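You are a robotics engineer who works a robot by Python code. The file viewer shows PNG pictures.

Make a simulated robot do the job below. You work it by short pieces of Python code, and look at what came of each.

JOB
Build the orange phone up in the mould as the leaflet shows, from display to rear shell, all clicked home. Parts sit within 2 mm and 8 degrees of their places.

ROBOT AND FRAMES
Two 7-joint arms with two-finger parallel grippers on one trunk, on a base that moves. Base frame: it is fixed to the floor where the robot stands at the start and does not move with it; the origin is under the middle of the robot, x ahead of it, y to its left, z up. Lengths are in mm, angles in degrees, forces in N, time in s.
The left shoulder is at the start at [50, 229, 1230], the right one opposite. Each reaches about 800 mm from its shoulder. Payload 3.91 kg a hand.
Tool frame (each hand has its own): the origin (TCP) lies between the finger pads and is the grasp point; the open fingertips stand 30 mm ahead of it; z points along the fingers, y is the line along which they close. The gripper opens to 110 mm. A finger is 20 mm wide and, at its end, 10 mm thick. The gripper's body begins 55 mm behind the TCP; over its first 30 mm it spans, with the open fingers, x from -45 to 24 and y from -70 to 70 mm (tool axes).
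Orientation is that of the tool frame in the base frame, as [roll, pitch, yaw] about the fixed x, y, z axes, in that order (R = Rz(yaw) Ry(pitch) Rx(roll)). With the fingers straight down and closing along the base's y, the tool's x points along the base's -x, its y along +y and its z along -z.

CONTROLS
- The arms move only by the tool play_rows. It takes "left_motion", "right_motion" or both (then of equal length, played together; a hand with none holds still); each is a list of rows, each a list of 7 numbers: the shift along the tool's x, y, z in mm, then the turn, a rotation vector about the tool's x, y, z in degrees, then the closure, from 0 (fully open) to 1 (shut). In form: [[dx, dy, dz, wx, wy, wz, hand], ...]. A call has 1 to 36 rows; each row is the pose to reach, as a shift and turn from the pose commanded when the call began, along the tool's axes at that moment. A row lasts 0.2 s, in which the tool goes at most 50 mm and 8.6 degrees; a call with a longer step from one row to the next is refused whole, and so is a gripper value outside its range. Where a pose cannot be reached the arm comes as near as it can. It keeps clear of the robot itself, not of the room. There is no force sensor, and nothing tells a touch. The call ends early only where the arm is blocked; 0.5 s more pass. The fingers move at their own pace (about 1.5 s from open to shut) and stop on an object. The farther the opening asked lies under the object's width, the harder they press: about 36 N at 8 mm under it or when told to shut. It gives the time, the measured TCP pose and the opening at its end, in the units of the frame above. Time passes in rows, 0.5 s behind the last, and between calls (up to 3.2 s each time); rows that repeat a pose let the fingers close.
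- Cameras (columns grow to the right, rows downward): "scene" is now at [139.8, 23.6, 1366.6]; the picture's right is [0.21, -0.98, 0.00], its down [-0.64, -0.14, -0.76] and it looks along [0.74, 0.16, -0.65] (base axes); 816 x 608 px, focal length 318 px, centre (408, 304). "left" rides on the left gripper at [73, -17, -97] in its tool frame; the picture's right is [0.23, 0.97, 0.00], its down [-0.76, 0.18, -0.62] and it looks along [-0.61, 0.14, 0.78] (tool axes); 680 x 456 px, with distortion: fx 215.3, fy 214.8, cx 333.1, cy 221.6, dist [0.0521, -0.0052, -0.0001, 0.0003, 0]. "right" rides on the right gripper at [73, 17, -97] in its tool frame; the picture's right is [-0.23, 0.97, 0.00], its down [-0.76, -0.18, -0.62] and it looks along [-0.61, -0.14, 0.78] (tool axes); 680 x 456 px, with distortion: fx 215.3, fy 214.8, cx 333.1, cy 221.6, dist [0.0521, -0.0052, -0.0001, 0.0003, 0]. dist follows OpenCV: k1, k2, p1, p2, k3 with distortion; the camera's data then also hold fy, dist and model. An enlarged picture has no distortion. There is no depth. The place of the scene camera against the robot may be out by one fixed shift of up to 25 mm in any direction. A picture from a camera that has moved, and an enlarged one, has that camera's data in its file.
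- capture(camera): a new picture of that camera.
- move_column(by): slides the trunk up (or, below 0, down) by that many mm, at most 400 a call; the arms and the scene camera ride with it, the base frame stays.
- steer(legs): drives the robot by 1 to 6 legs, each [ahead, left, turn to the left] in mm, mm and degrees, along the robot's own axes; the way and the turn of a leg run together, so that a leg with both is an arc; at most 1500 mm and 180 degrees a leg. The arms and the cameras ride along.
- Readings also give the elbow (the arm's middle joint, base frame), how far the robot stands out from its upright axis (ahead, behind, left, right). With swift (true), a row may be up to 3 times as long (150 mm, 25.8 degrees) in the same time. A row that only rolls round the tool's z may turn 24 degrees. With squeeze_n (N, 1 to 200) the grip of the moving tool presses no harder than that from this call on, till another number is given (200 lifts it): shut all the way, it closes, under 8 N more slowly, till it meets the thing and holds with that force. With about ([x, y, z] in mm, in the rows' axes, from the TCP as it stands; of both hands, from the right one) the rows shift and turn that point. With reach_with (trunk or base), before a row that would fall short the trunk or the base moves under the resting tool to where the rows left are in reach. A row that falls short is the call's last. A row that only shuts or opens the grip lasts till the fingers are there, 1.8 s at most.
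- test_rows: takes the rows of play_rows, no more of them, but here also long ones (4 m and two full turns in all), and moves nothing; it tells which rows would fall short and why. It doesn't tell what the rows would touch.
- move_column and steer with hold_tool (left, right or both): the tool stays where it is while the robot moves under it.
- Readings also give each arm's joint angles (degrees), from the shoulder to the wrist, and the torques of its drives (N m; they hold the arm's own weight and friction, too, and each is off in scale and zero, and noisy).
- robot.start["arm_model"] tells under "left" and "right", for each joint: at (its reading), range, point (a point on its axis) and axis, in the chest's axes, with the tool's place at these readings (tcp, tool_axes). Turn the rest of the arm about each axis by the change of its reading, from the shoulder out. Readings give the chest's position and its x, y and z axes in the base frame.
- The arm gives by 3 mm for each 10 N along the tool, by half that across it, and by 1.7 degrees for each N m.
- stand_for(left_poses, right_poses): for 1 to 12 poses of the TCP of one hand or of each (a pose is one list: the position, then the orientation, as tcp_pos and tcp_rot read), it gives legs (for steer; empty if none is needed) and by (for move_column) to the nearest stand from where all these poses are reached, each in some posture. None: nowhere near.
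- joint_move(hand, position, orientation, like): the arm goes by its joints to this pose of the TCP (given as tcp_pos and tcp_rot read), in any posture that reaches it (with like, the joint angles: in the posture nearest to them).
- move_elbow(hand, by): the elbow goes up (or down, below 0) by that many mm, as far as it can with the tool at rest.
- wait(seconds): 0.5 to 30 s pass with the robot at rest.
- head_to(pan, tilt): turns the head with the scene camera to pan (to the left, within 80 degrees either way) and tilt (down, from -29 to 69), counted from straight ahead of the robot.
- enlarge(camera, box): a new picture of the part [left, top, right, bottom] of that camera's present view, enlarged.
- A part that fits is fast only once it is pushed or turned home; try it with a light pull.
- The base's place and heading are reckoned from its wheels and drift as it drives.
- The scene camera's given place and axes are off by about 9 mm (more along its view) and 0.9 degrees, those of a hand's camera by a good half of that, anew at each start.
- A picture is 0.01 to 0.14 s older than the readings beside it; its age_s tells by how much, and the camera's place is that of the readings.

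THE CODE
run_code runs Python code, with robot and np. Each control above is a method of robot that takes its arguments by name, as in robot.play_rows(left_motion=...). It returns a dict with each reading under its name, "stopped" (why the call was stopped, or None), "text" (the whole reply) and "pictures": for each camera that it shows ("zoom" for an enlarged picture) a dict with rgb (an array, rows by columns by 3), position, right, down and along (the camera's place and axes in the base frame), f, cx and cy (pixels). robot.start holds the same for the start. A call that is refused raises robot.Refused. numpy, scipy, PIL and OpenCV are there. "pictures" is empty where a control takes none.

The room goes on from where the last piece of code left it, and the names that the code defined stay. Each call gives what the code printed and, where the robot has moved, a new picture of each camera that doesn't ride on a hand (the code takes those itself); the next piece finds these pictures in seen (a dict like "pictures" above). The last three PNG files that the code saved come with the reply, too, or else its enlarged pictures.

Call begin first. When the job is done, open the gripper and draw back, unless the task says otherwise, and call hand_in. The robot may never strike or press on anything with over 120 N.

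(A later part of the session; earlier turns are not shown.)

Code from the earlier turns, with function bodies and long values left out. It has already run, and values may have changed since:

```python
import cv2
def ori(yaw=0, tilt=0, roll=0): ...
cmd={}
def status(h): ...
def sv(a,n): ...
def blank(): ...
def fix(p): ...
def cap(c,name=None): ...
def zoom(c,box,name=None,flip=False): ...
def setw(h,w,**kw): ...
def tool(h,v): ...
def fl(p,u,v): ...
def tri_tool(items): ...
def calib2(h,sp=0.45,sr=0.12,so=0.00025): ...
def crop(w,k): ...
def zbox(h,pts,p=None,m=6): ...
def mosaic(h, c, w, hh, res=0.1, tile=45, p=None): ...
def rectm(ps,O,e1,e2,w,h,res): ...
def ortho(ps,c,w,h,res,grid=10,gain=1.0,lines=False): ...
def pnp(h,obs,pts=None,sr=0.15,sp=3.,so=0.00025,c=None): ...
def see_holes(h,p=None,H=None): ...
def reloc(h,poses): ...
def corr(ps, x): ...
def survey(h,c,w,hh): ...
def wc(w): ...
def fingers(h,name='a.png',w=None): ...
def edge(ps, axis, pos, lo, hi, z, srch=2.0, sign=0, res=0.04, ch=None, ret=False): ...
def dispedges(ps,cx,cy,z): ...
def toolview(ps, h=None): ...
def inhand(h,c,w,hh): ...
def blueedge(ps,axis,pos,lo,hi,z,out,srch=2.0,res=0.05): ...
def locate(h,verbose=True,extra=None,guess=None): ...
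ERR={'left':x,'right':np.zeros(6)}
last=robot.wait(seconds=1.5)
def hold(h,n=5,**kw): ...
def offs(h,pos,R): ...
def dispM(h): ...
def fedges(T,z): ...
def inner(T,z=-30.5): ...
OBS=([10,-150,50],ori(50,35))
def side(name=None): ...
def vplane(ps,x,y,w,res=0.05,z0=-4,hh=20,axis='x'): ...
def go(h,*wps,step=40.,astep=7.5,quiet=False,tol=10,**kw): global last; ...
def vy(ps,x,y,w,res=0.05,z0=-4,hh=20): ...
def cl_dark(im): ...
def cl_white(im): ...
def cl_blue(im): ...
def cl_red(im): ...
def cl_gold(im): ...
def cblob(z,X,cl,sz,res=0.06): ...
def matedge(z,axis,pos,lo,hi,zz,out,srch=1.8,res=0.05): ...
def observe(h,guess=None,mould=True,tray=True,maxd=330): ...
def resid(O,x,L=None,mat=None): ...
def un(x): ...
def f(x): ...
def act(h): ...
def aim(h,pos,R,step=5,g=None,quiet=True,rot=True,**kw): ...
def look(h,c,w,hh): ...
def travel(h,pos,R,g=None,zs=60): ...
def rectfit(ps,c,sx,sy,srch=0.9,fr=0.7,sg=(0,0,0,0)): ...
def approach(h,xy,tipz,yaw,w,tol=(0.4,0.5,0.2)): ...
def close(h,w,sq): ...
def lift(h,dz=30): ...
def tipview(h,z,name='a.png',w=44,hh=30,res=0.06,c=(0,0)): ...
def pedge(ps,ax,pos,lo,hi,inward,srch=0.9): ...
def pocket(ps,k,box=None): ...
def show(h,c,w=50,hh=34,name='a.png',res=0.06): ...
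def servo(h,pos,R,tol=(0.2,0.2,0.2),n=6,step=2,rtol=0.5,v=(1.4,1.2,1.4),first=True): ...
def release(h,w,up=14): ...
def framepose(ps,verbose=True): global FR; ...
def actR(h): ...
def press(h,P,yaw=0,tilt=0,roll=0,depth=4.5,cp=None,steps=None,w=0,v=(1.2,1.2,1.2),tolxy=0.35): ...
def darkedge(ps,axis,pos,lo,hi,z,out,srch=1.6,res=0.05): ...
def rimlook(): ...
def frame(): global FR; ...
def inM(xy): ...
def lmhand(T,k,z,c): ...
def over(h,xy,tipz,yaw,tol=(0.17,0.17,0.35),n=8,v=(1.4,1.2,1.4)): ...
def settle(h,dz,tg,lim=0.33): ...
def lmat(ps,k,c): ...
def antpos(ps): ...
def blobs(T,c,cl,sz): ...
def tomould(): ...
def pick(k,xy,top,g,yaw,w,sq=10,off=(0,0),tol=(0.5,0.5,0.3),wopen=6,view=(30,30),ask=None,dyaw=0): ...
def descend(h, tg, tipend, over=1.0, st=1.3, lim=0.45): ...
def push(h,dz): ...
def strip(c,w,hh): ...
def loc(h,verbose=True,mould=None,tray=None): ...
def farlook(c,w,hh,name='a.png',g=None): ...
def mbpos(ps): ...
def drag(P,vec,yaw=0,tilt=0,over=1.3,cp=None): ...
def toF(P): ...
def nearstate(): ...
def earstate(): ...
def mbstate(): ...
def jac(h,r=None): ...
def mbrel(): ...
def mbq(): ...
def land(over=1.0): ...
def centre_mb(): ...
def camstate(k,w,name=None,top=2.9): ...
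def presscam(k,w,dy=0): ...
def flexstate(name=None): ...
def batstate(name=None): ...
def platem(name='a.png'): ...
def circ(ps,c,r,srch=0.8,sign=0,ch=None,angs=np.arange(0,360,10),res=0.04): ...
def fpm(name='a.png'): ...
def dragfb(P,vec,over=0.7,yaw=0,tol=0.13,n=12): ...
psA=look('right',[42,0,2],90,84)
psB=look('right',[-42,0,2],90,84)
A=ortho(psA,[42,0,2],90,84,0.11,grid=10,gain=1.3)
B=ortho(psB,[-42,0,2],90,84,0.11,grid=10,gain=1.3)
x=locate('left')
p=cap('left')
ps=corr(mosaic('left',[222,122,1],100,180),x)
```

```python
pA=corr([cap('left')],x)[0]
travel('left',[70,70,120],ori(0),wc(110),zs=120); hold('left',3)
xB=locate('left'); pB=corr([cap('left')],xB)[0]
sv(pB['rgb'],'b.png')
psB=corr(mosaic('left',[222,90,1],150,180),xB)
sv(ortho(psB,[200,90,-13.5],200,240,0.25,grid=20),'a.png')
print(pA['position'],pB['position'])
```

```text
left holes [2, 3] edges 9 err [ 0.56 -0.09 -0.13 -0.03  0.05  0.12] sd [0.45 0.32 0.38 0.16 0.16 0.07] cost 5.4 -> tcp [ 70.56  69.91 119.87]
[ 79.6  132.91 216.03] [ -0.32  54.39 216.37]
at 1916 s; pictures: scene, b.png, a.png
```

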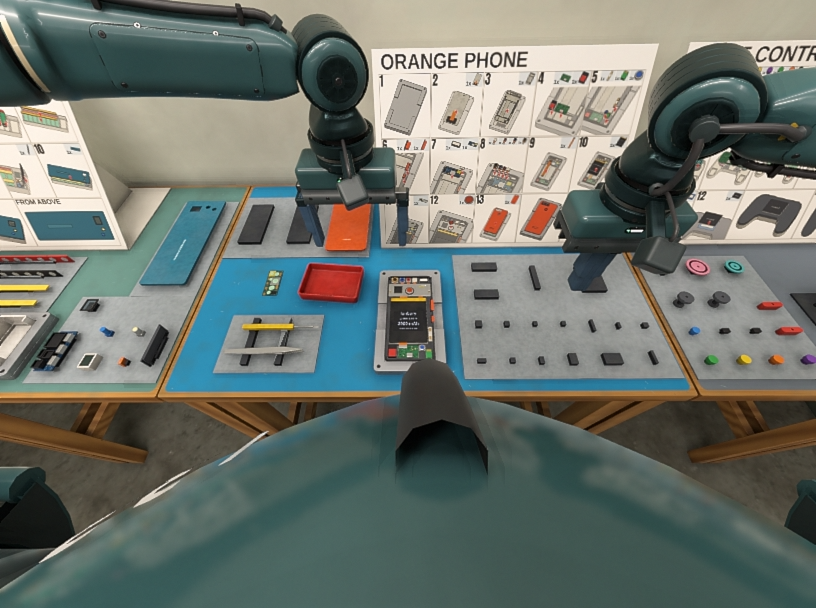

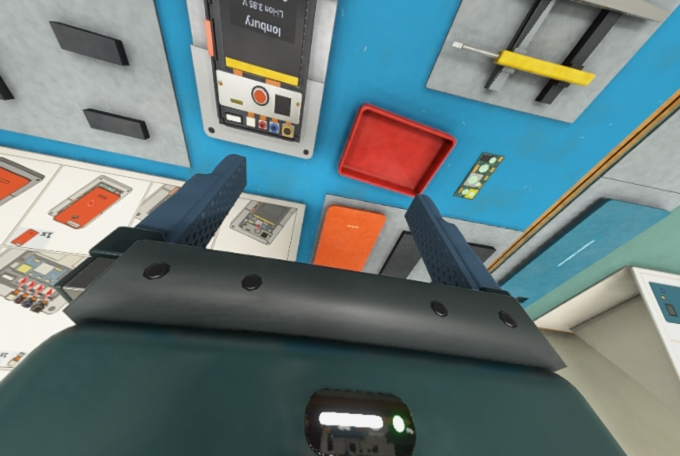

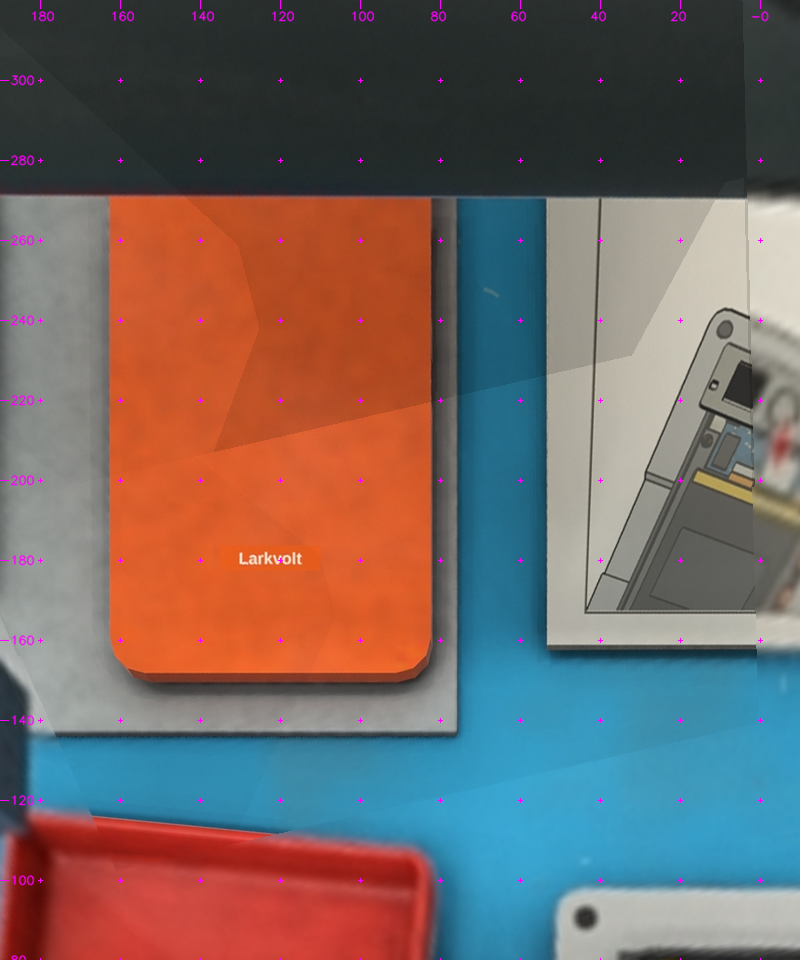

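```python
def grd(im,c0,c1,res,g,sx=1,sy=-1):
    im=np.ascontiguousarray(im); H,W=im.shape[:2]
    for a in np.arange(np.ceil((c0-W*res/2)/g)*g,c0+W*res/2,g):
        u=int(round(W/2+sx*(a-c0)/res)); cv2.putText(im,'%g'%a,(u-10,12),0,0.4,(255,0,255),1,cv2.LINE_AA)
        for b in np.arange(np.ceil((c1-H*res/2)/g)*g,c1+H*res/2,g):
            v=int(round(H/2+sy*(b-c1)/res)); cv2.drawMarker(im,(u,v),(255,0,255),cv2.MARKER_CROSS,5,1); cv2.putText(im,'%g'%b,(2,v+4),0,0.4,(255,0,255),1,cv2.LINE_AA)
    return im
im=rectm([pA],[200,53.3,50],[1,0,0],[0,0,-1],160,160,0.25); sv(grd(im,200,50,0.25,20),'a.png')
setw('left',82); 
pt=toolview([cap('left')])[0]
im=rectm([pt],[-24,0,65],[0,-1,0],[0,0,-1],200,100,0.25); sv(grd(im,0,65,0.25,10,sx=-1),'b.png')
go('left',([20,120,150],ori(-60),None,30)); 
z=robot.enlarge(camera='scene',box=[220,80,400,260])['pictures']['zoom']; sv(z['rgb'],'c.png')
```

```text
left cmd [ 20. 120. 150.] meas-cmd [ 0.9   0.74 -0.4 ] rot [-0.41  0.11 -0.42] w 81.5 t 1919.3
at 1919 s; pictures: scene, a.png, b.png, c.png
```

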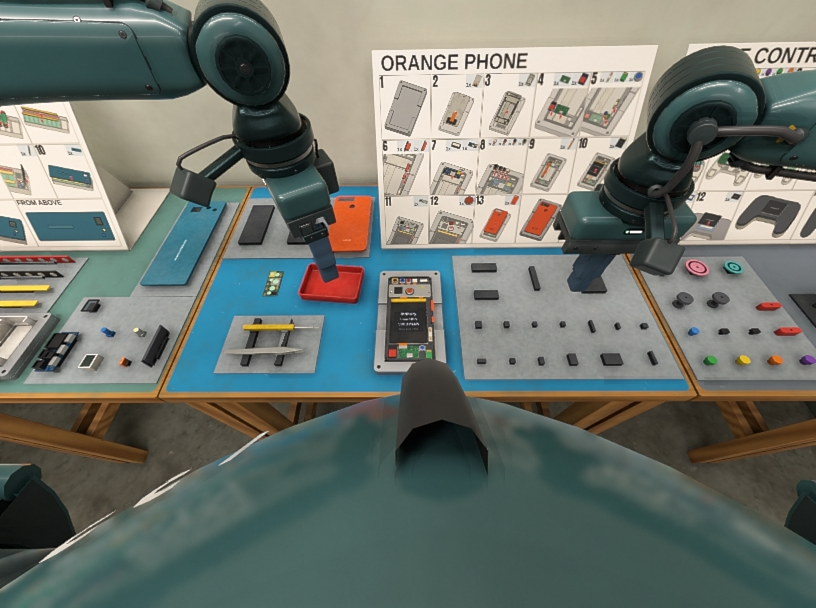

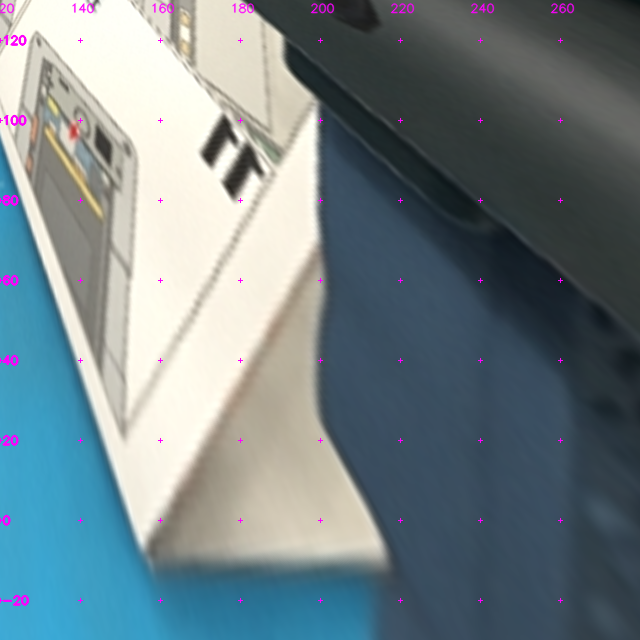

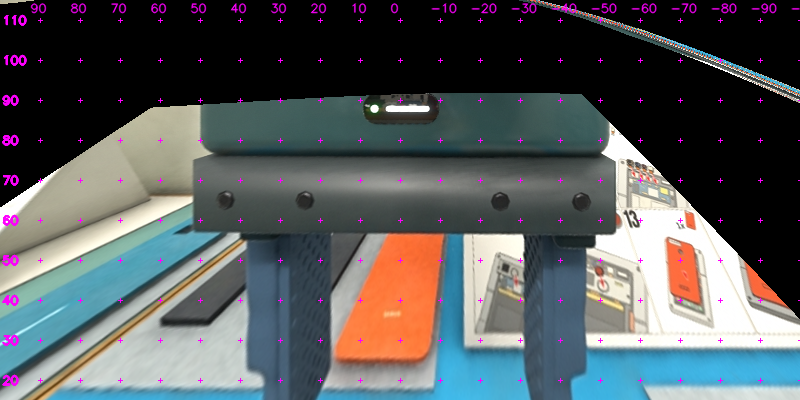

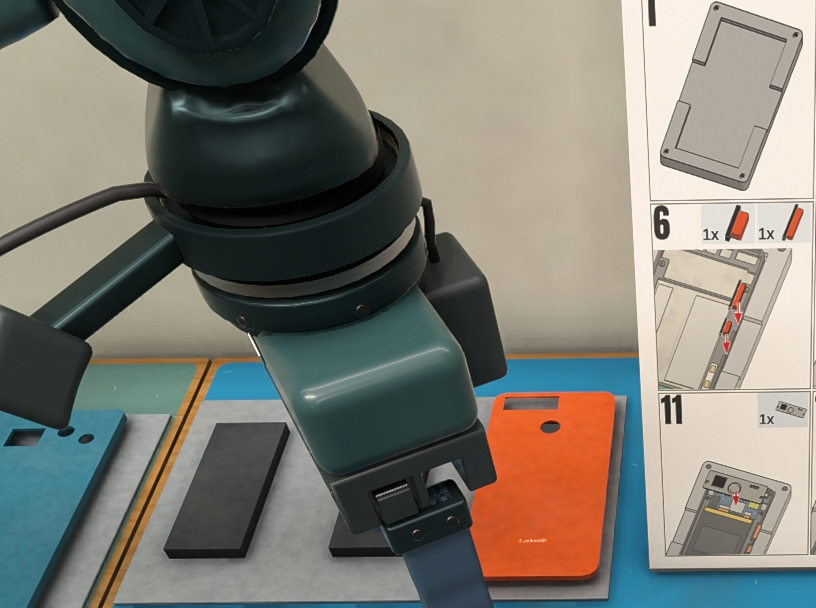

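```python
views=[]
def shellview(pos,yaw=0):
    travel('left',pos,ori(yaw),wc(100),zs=max(pos[2],cmd['left'][0][2])); hold('left',4)
    x_=locate('left'); x_=locate('left',guess=x_,verbose=False) if False else x_
    ps=corr(mosaic('left',[172,118,1],95,70),x_); views.append(ps); return ps
ims=[]
for pos in ([75,110,75],[75,40,75],[80,-15,80],[70,70,130]):
    ps=shellview(pos); ims.append(ortho(ps,[172,118,1],95,70,0.14,grid=10))
sv(np.vstack([np.hstack(ims[:2]),np.hstack(ims[2:])]),'a.png')
```

```text
left holes [2] edges 6 err [-0.41 -0.35 -0.54 -0.07 -0.04  0.04] sd [0.55 0.16 0.65 0.19 0.15 0.13] cost 1.5 -> tcp [ 74.59 109.65  74.46]
left holes [2, 3] edges 8 err [-0.42 -0.71 -0.34 -0.12  0.03 -0.08] sd [0.26 0.23 0.2  0.16 0.15 0.07] cost 2.4 -> tcp [74.58 39.29 74.66]
left holes [2, 3] edges 9 err [-0.7  -0.3  -0.92 -0.1   0.05 -0.1 ] sd [0.27 0.23 0.16 0.16 0.15 0.07] cost 2.3 -> tcp [ 79.3  -15.3   79.08]
left holes [2, 3] edges 6 err [ 0.14 -1.85 -1.13 -0.01  0.09 -0.06] sd [0.5  0.41 0.38 0.18 0.17 0.08] cost 3.0 -> tcp [ 70.14  68.15 128.87]
at 1931 s; pictures: scene, a.png
```

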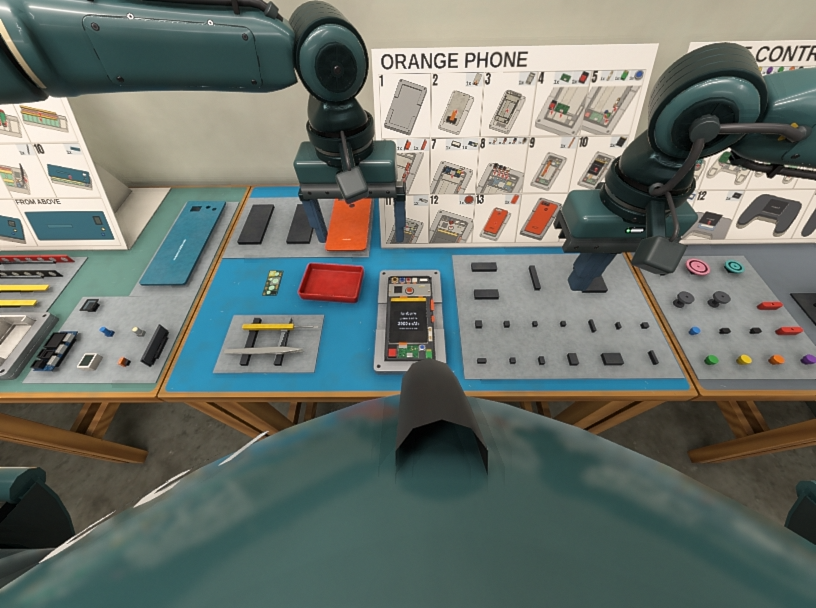

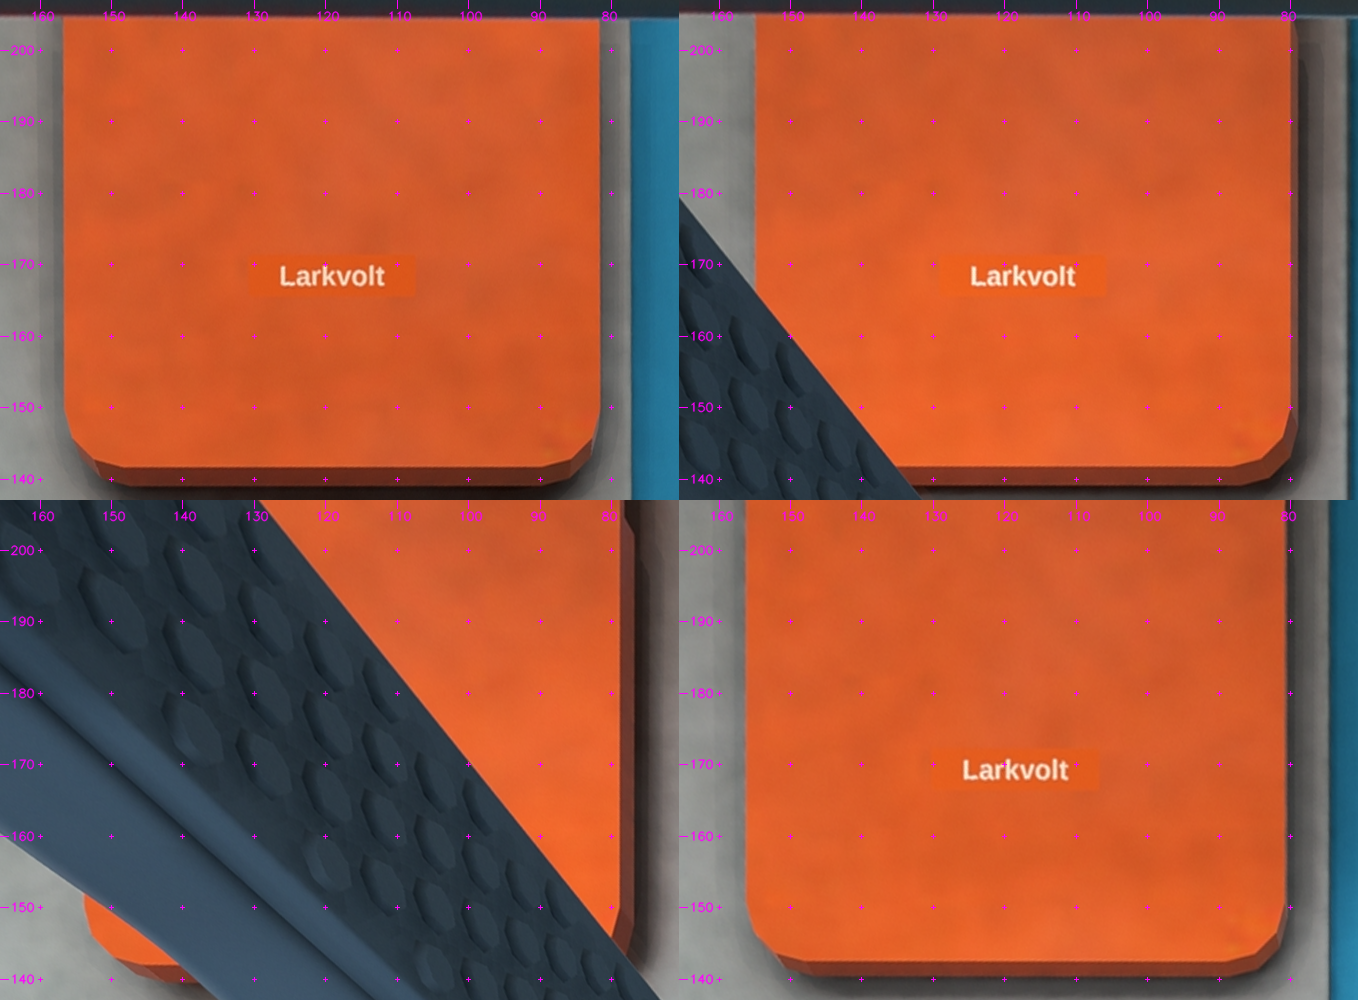

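```python
OR=[1,0.3,-1.3]
def edgeo(ps,axis,pos,lo,hi,z,srch,sign,ch=(1,0,0)): return edge(ps,axis,pos,lo,hi,z,srch,sign,ch=ch)
for zt in (-1,-2,-2.5,-3,-3.5,-4):
    out=[]
    for i,ps in enumerate(views):
        C=ps[0]['position']; f=(C[2]-zt)/(C[2]-1)
        pr=lambda v,k: C[k]+(v-C[k])*f
        r0=[81.6,80.0,78.8,80.7][i]
        R_=edgeo(ps,'y',pr(r0,1),185,198,zt,0.6,1)
        L_=edgeo(ps,'y',pr([156.7,154.9,153.7,156.2][i],1),185,198,zt,0.7,-1,ch=(1,0,-1)) if i!=2 else np.nan
        N_=edgeo(ps,'x',pr([141.7,141.7,142,142.6][i],0),100,125,zt,0.7,1) if i!=2 else np.nan
        out.append([R_,L_,N_])
    out=np.array(out); print(zt,'R',out[:,0],'L',out[:,1],'N',out[:,2],'W',out[:,1]-out[:,0])
ps=views[1]
im=rectm(views[2],[200,80.5,-4],[1,0,0],[0,0,-1],130,20,0.1); sv(grd(im,200,-4,0.1,5),'a.png')
```

```text
-1 R [81.49 80.65 80.06 80.83] L [157.43 156.42    nan 157.13] N [143.3  143.37    nan 143.74] W [75.94 75.78   nan 76.3 ]
-2 R [81.41 80.97 80.69 80.97] L [157.8  157.19    nan 157.58] N [144.11 144.19    nan 144.38] W [76.38 76.22   nan 76.61]
-2.5 R [81.37 81.13 81.01 81.08] L [157.97 157.57    nan 157.81] N [144.52 144.59    nan 144.7 ] W [76.6  76.44   nan 76.73]
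-3 R [81.33 81.3  81.32 81.08] L [158.15 157.96    nan 158.05] N [144.93 145.      nan 145.02] W [76.82 76.66   nan 76.98]
-3.5 R [81.3  81.46 81.63 81.23] L [158.33 158.33    nan 158.29] N [145.33 145.41    nan 145.34] W [77.04 76.87   nan 77.06]
-4 R [81.25 81.62 81.94 81.24] L [158.51 158.72    nan 158.52] N [145.74 145.81    nan 145.66] W [77.26 77.1    nan 77.27]
at 1931 s; pictures: a.png
```

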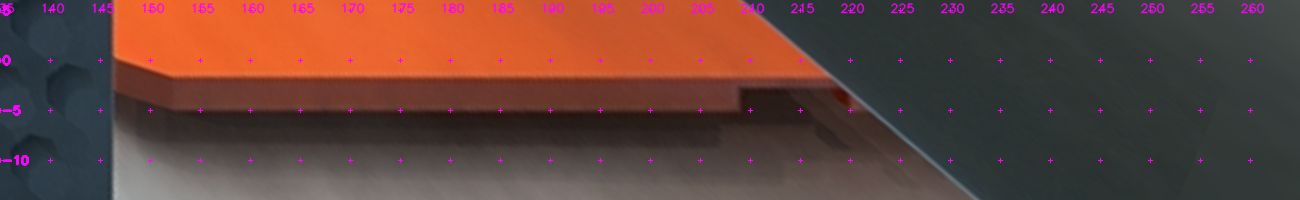

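```python
SH=dict(top=-3.1,W=76.85,N=145.05,cy=119.7)
def locshell(name=None,n=2):
    raw=mosaic('left',[172,119.7,SH['top']],95,70)
    for it in range(n+1):
        ps=corr(raw,ERR['left']); zt=SH['top']; C=ps[0]['position']; sr=2.5 if it==0 else 0.8
        segs=((155,165),(166,176))
        R_=[edge(ps,'y',SH['cy']-SH['W']/2,*sg,zt,sr,1,ch=(1,0,-1)) for sg in segs]; L_=[edge(ps,'y',SH['cy']+SH['W']/2,*sg,zt,sr,-1,ch=(1,0,-1)) for sg in segs]
        N_=[edge(ps,'x',SH['N'],*sg,zt,sr,1,ch=(1,0,0)) for sg in ((92,110),(130,148))]
        W=np.mean(L_)-np.mean(R_); f=SH['W']/W
        dz=(C[2]-zt)*(f-1); cy=C[1]+((np.mean(L_)+np.mean(R_))/2-C[1])*f; N=C[0]+(np.mean(N_)-C[0])*f
        yaw=np.degrees(-(N_[1]-N_[0])/38)
        if it<n: ERR['left'][:3]+=[SH['N']-N,SH['cy']-cy,dz]
    print('tcp',act('left'),'err',ERR['left'],'resid W',round(W-SH['W'],2),'N',np.round(N_,2),'R',np.round(R_,2),'L',np.round(L_,2),'yawN',round(yaw,2))
    if name: sv(ortho(ps,[180,119.7,zt],110,90,0.11,grid=10),name)
    return ps
ERR['left']=np.array([0.5,-1,-0.8,-0.05,0.05,-0.05])
travel('left',[170,122,70],ori(0),wc(85),zs=110); hold('left',4)
ps=locshell('a.png')
```

```text
tcp [169.77 120.48  69.88] err [-0.23 -1.52 -0.12 -0.05  0.05 -0.05] resid W -0.0 N [145.06 145.04] R [81.27 81.28] L [158.12 158.13] yawN 0.03
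at 1935 s; pictures: scene, a.png
```

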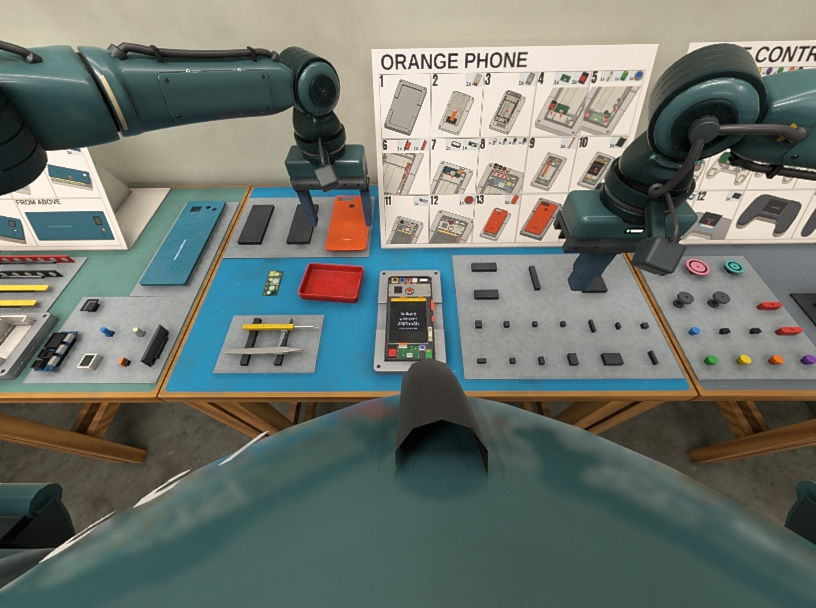

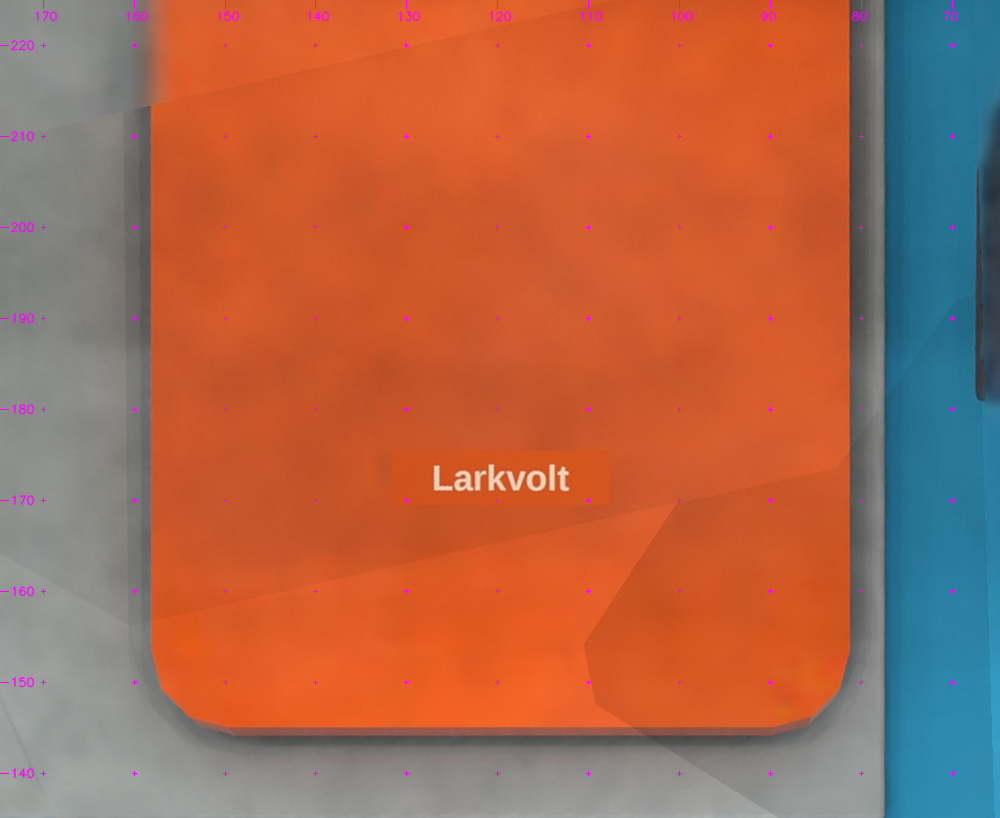

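```python
aim('left',[192,119.7,55],ori(0),step=8,rot=False); hold('left',3); ps=locshell()
pf=look('left',[280,119.7,-3.1],95,60)
print('far',[edge(pf,'x',303,*sg,-3.1,2.5,-1,ch=(1,0,-1)) for sg in ((92,110),(130,148))], 'R',edge(pf,'y',81.3,275,290,-3.1,1.5,1,ch=(1,0,-1)),'L',edge(pf,'y',158.1,275,290,-3.1,1.5,-1,ch=(1,0,-1)))
sv(ortho(pf,[280,119.7,-3.1],95,60,0.1,grid=10),'a.png')
aim('left',[192,119.7,38],ori(0),step=4,rot=False); hold('left',3); ps=locshell()
sv(cap('left')['rgb'],'b.png')
```

```text
tcp [192.62 120.46  54.89] err [ 0.39 -0.76 -0.23 -0.05  0.05 -0.05] resid W -0.0 N [145.08 145.02] R [81.27 81.28] L [158.12 158.13] yawN 0.08
far [np.float64(303.83617184314454), np.float64(304.1063454522045)] R 81.37974076811895 L 158.23209772394807
tcp [191.66 118.88  38.15] err [ 0.04 -1.58 -0.08 -0.05  0.05 -0.05] resid W 0.0 N [145.07 145.03] R [81.27 81.28] L [158.11 158.14] yawN 0.05
at 1939 s; pictures: scene, a.png, b.png
```

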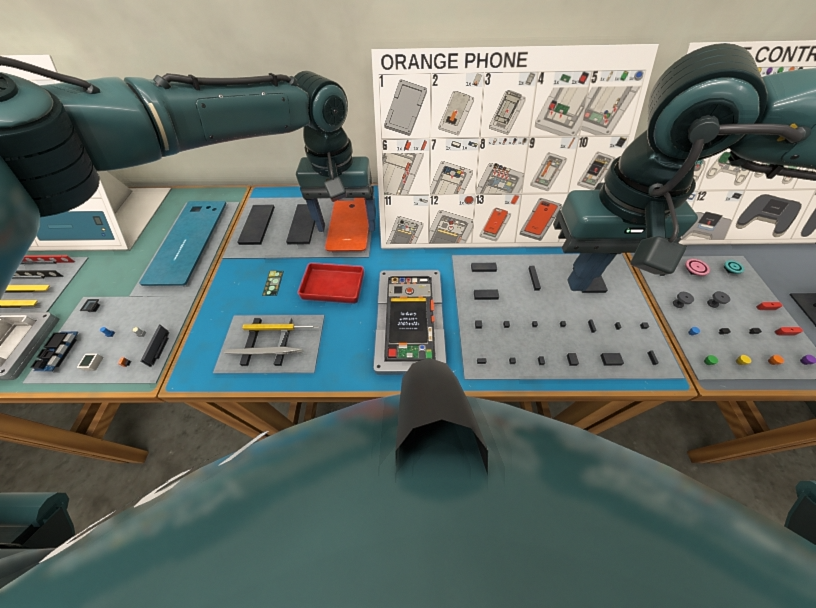

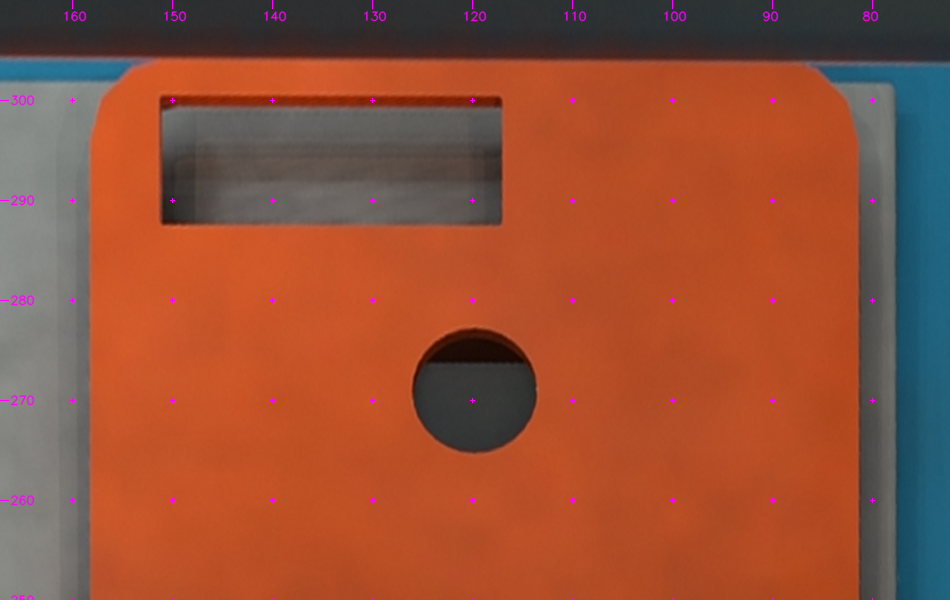

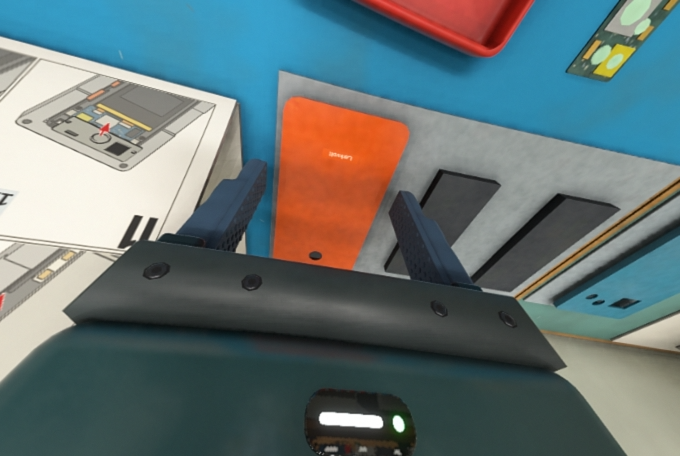

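```python
setw('left',83)
aim('left',[192,119.7,29],ori(0),step=3,rot=False); hold('left',3); ps=locshell()
aim('left',[192,119.7,25.5],ori(0),step=1.5,rot=False); hold('left',3); ps=locshell()
aim('left',[192,119.7,24.2],ori(0),step=0.8,rot=False); hold('left',3); ps=locshell()
ps=look('left',[190,119.7,-3.1],110,50); sv(ortho(ps,[190,119.7,-3.1],110,50,0.09,grid=10,gain=1.3),'a.png')
```

```text
tcp [192.41 119.68  29.17] err [ 0.45 -1.61  0.09 -0.05  0.05 -0.05] resid W -0.0 N [145.07 145.03] R [81.27 81.28] L [158.11 158.13] yawN 0.05
tcp [192.31 119.69  25.47] err [ 0.77 -1.61  0.05 -0.05  0.05 -0.05] resid W -0.0 N [145.06 145.04] R [81.27 81.28] L [158.13 158.12] yawN 0.03
tcp [191.9  119.65  24.21] err [ 0.67 -1.66  0.06 -0.05  0.05 -0.05] resid W -0.0 N [145.05 145.04] R [81.27 81.28] L [158.13 158.12] yawN 0.01
at 1945 s; pictures: scene, a.png
```

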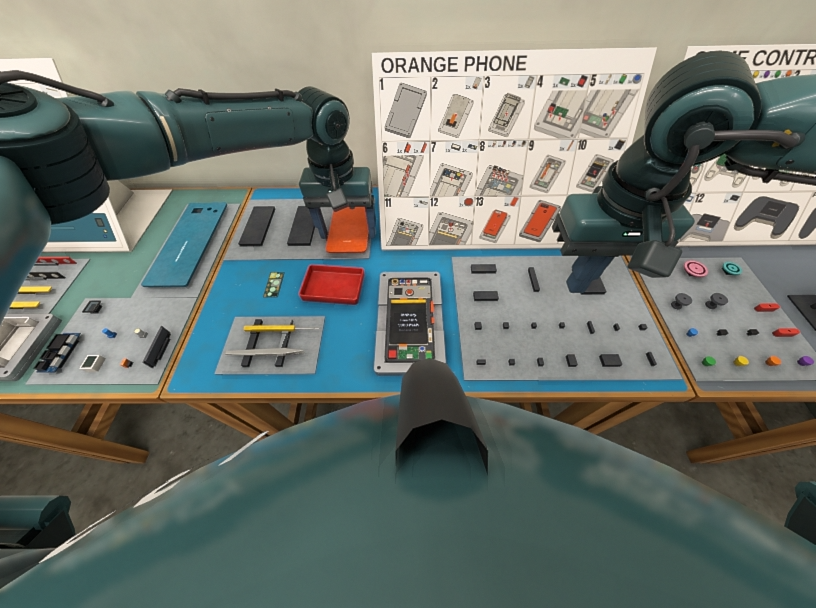

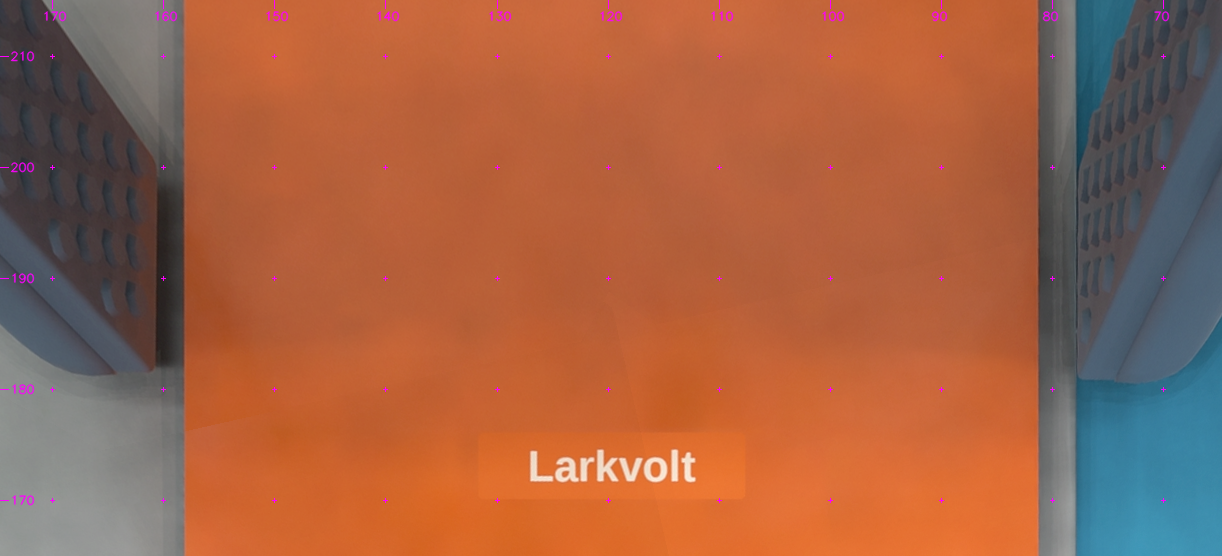

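```python
go('left',(None,None,wc(66)),quiet=True,squeeze_n=22); hold('left',6); print(last['left_grip_width'])
ps=locshell()
P0=act('left').copy(); zt=SH['top']-P0[2]; print('zt',zt)
p=cmd['left'][0]; go('left',(p+[0,0,5],None,None,1.2),(p+[-2,1,20],None,None,4),quiet=True); hold('left',3); print(last['left_grip_width'])
def shellin(name=None):
    T=inhand('left',[-10,0,zt],95,90)+inhand('left',[55,0,zt],95,50)
    R_=[edge(T,'y',-38.42,*sg,zt,1.5,1,ch=(1,0,-1)) for sg in ((-37,-25),(-25,-14),(45,65))]; L_=[edge(T,'y',38.42,*sg,zt,1.5,-1,ch=(1,0,-1)) for sg in ((-37,-25),(-25,-14),(45,65))]
    N_=[edge(T,'x',-46.9,*sg,zt,1.5,1,ch=(1,0,0)) for sg in ((-28,-10),(10,28))]
    print('R',np.round(R_,2),'L',np.round(L_,2),'W',np.round(np.array(L_)-R_,2),'cy',np.round((np.array(L_)+R_)/2,2),'N',np.round(N_,2))
    if name: sv(ortho(T,[15,0,zt],100,150,0.15,grid=10),name)
    return T,R_,L_,N_
T,R_,L_,N_=shellin('a.png')
```

```text
76.3
tcp [191.85 119.81  24.2 ] err [ 0.61 -1.5   0.06 -0.05  0.05 -0.05] resid W 0.0 N [145.08 145.02] R [81.26 81.29] L [158.12 158.13] yawN 0.09
zt -27.30493940875233
76.3
R [-38.54 -38.51 -38.29] L [38.29 38.31 38.56] W [76.84 76.82 76.85] cy [-0.13 -0.1   0.13] N [-46.73 -46.17]
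at 1950 s; pictures: scene, a.png
```

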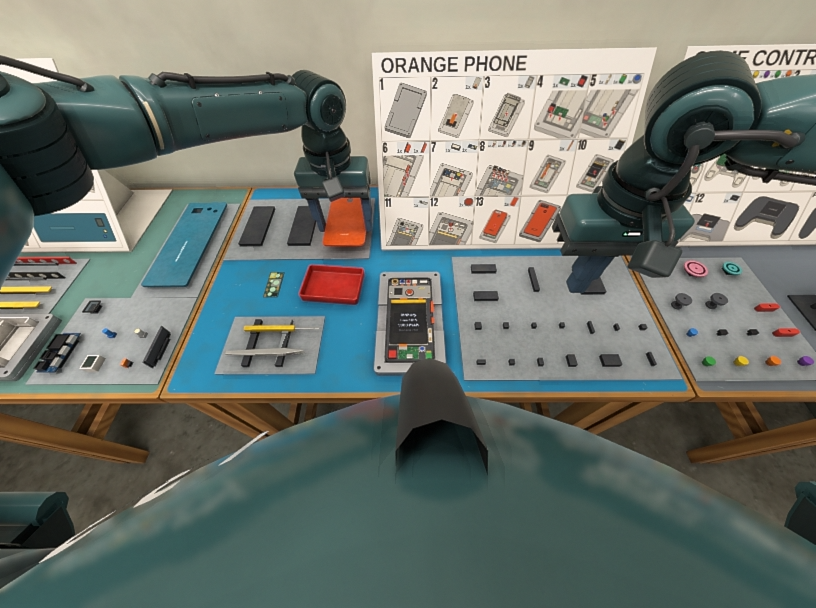

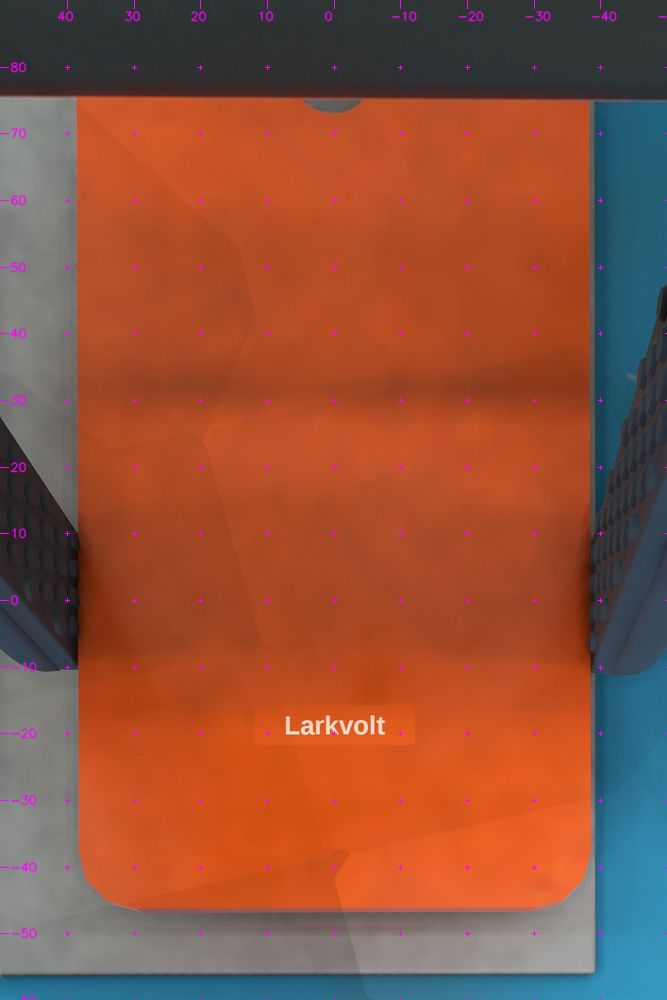

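```python
p=cmd['left'][0]
go('left',([180,122,75],None,None,10),([-32,122,75],None,None,25),([-32,0.4,75],None,None,20),([-32,0.4,55],None,None,8)); hold('left',3)
ERR['left']=locate('left')
T,R_,L_,N_=shellin()
print('Ntop',[edge(T,'x',-46.2,*sg,zt,0.45,1,ch=(1,0.3,-1)) for sg in ((-28,-10),(10,28))])
sv(cap('left')['rgb'],'a.png')
print(OBS)
```

```text
left cmd [-32.    0.4  55. ] meas-cmd [ 2.05 -0.06  0.2 ] rot [-0.2   0.2  -0.42] w 76.3 t 1954.6
left holes [0, 1] edges 9 err [ 0.37 -0.45 -0.06 -0.    0.02 -0.11] sd [0.14 0.22 0.14 0.18 0.15 0.04] cost 0.2 -> tcp [-31.63  -0.05  54.94]
R [-38.53 -38.5  -38.3 ] L [38.29 38.31 38.55] W [76.81 76.81 76.86] cy [-0.12 -0.09  0.12] N [-46.74 -46.82]
Ntop [np.float64(-46.05751481475846), np.float64(-46.15239755504152)]
([10, -150, 50], array([[-0.53, -0.77,  0.37],
       [-0.63,  0.64,  0.44],
       [-0.57,  0.  , -0.82]]))
at 1955 s; pictures: scene, a.png
```

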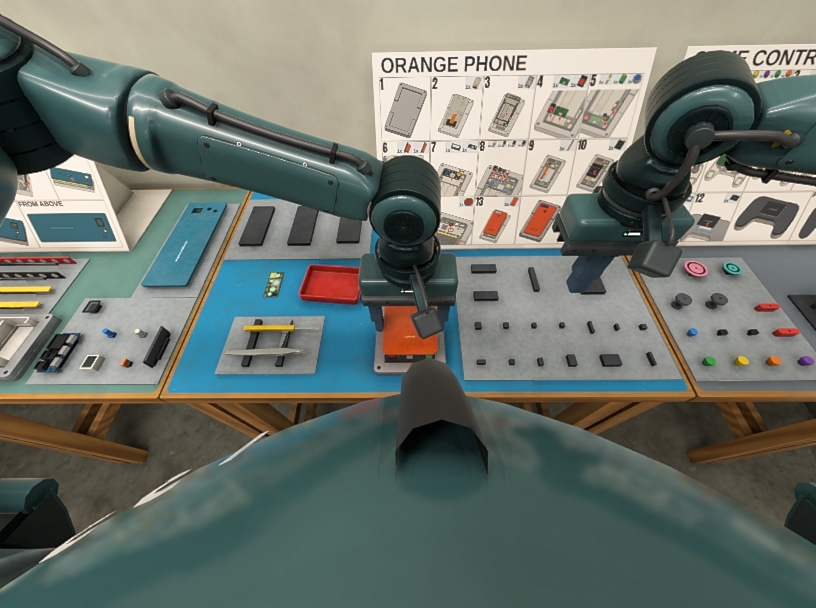

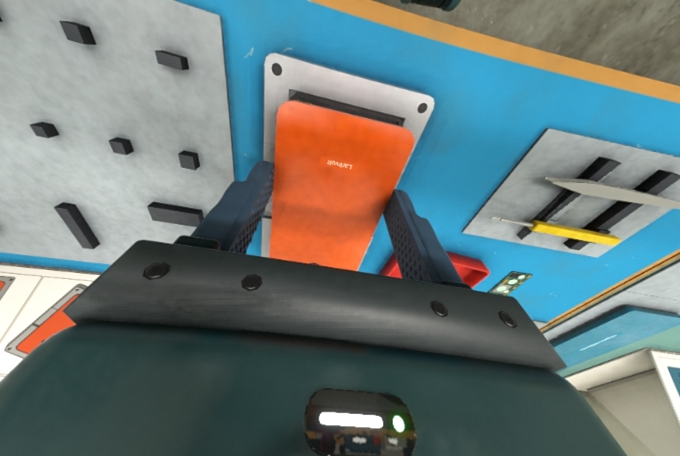

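```python
aim('left',[-32.9,0.42,39.5],ori(0),step=4,rot=False); hold('left',3); ERR['left']=locate('left')
go('right',([-10,-220,120],ori(25,15),None,20),(OBS[0],OBS[1],None,20)); hold('right',3)
xr=locate('right'); pr_=corr(mosaic('right',[0,-37,6],40,185),xr)
print(pr_[0]['position'])
im=rectm(pr_,[0,-38.0,6],[1,0,0],[0,0,-1],180,36,0.12); sv(grd(im,0,6,0.12,10),'a.png')
sv(pr_[0]['rgb'],'b.png')
```

```text
left holes [0, 1] edges 9 err [ 0.53 -0.26 -0.19 -0.03  0.09 -0.11] sd [0.05 0.17 0.07 0.17 0.07 0.02] cost 0.6 -> tcp [-32.74   0.61  39.37]
right cmd [  10. -150.   50.] meas-cmd [ 0.06  1.22 -0.1 ] rot [ 0.13 -0.    0.14] w 0.2 t 1959.6
right holes [0, 1] edges 3 err [-0.67  1.19  0.31 -0.02  0.   -0.07] sd [0.23 1.09 0.84 0.12 0.2  0.05] cost 0.3 -> tcp [   9.33 -148.81   50.31]
[ -77.33 -226.02   82.8 ]
at 1960 s; pictures: scene, a.png, b.png
```

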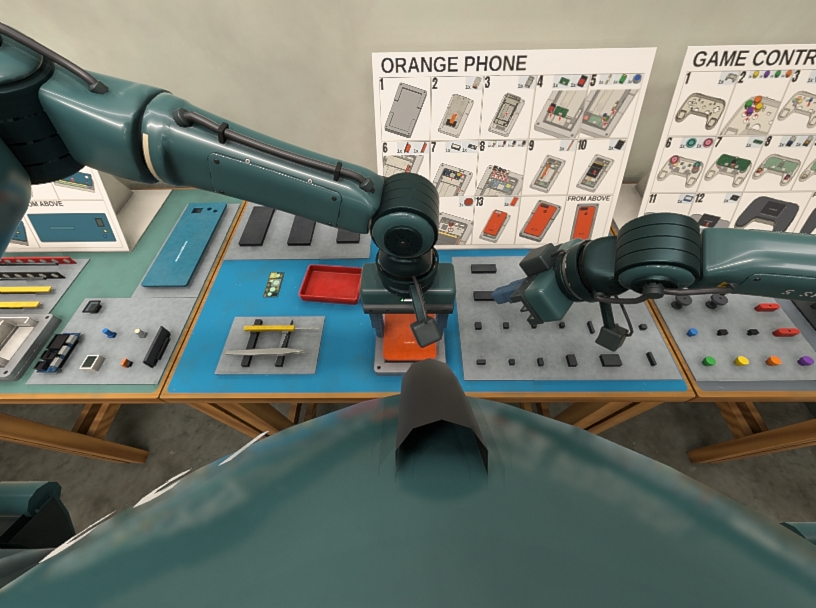

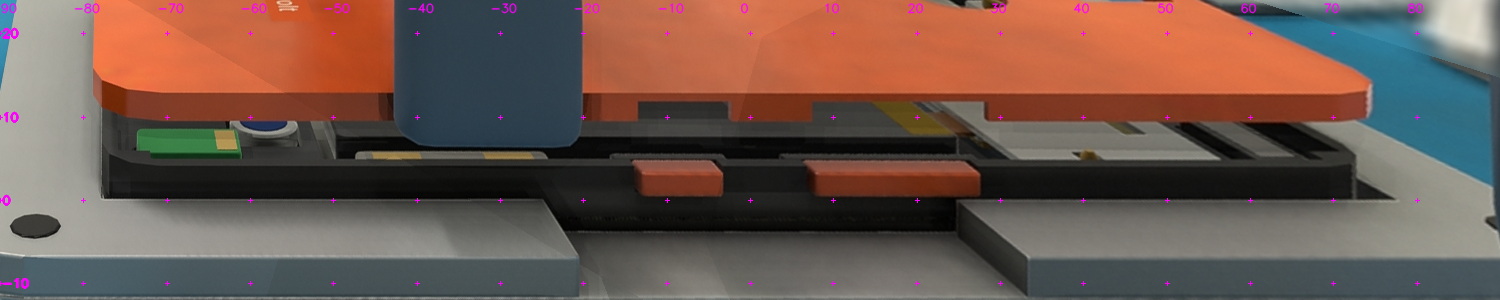

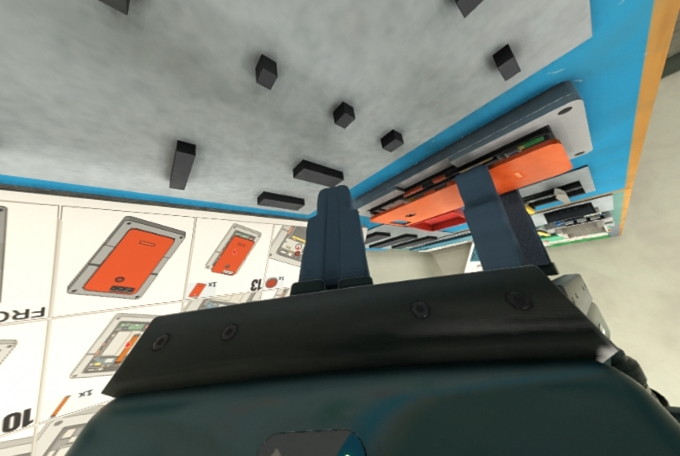

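```python
ims=[rectm(pr_,[-70,-38.0,5],[1,0,0],[0,0,-1],30,20,0.05)]
ims[0]=grd(ims[0],-70,5,0.05,2)
go('right',([90,-150,55],OBS[1],None,15)); hold('right',3)
ERR['right']=np.array([-0.8,1.0,0.2,0,0,0]); loc('right',mould=True,tray=True); loc('right',mould=True,tray=True)
pr2=look('right',[10,-37,6],40,160); print(pr2[0]['position'])
im=rectm(pr2,[7,-38.0,5],[1,0,0],[0,0,-1],60,20,0.05); im=grd(im,7,5,0.05,2)
im3=grd(rectm(pr2,[70,-38.0,5],[1,0,0],[0,0,-1],30,20,0.05),70,5,0.05,2)
out=np.vstack([im,np.hstack([ims[0],im3])]); sv((255*(out/255.)**(1/1.5)).astype(np.uint8),'a.png')
```

```text
right cmd [  90. -150.   55.] meas-cmd [0.12 0.55 0.2 ] rot [ 0.13 -0.   -0.16] w 0.2 t 1961.9
right H [2] 1 LM 0 11 out 0 tcp [  88.75 -149.14   55.17] err [-1.25  0.86  0.17  0.14  0.08  0.08] sd [0.61 0.53 0.38]
right H [2] 1 LM 0 11 out 0 tcp [  88.75 -149.13   55.17] err [-1.25  0.87  0.17  0.14  0.08  0.08] sd [0.61 0.53 0.38]
[   2.33 -226.64   87.56]
at 1963 s; pictures: scene, a.png
```

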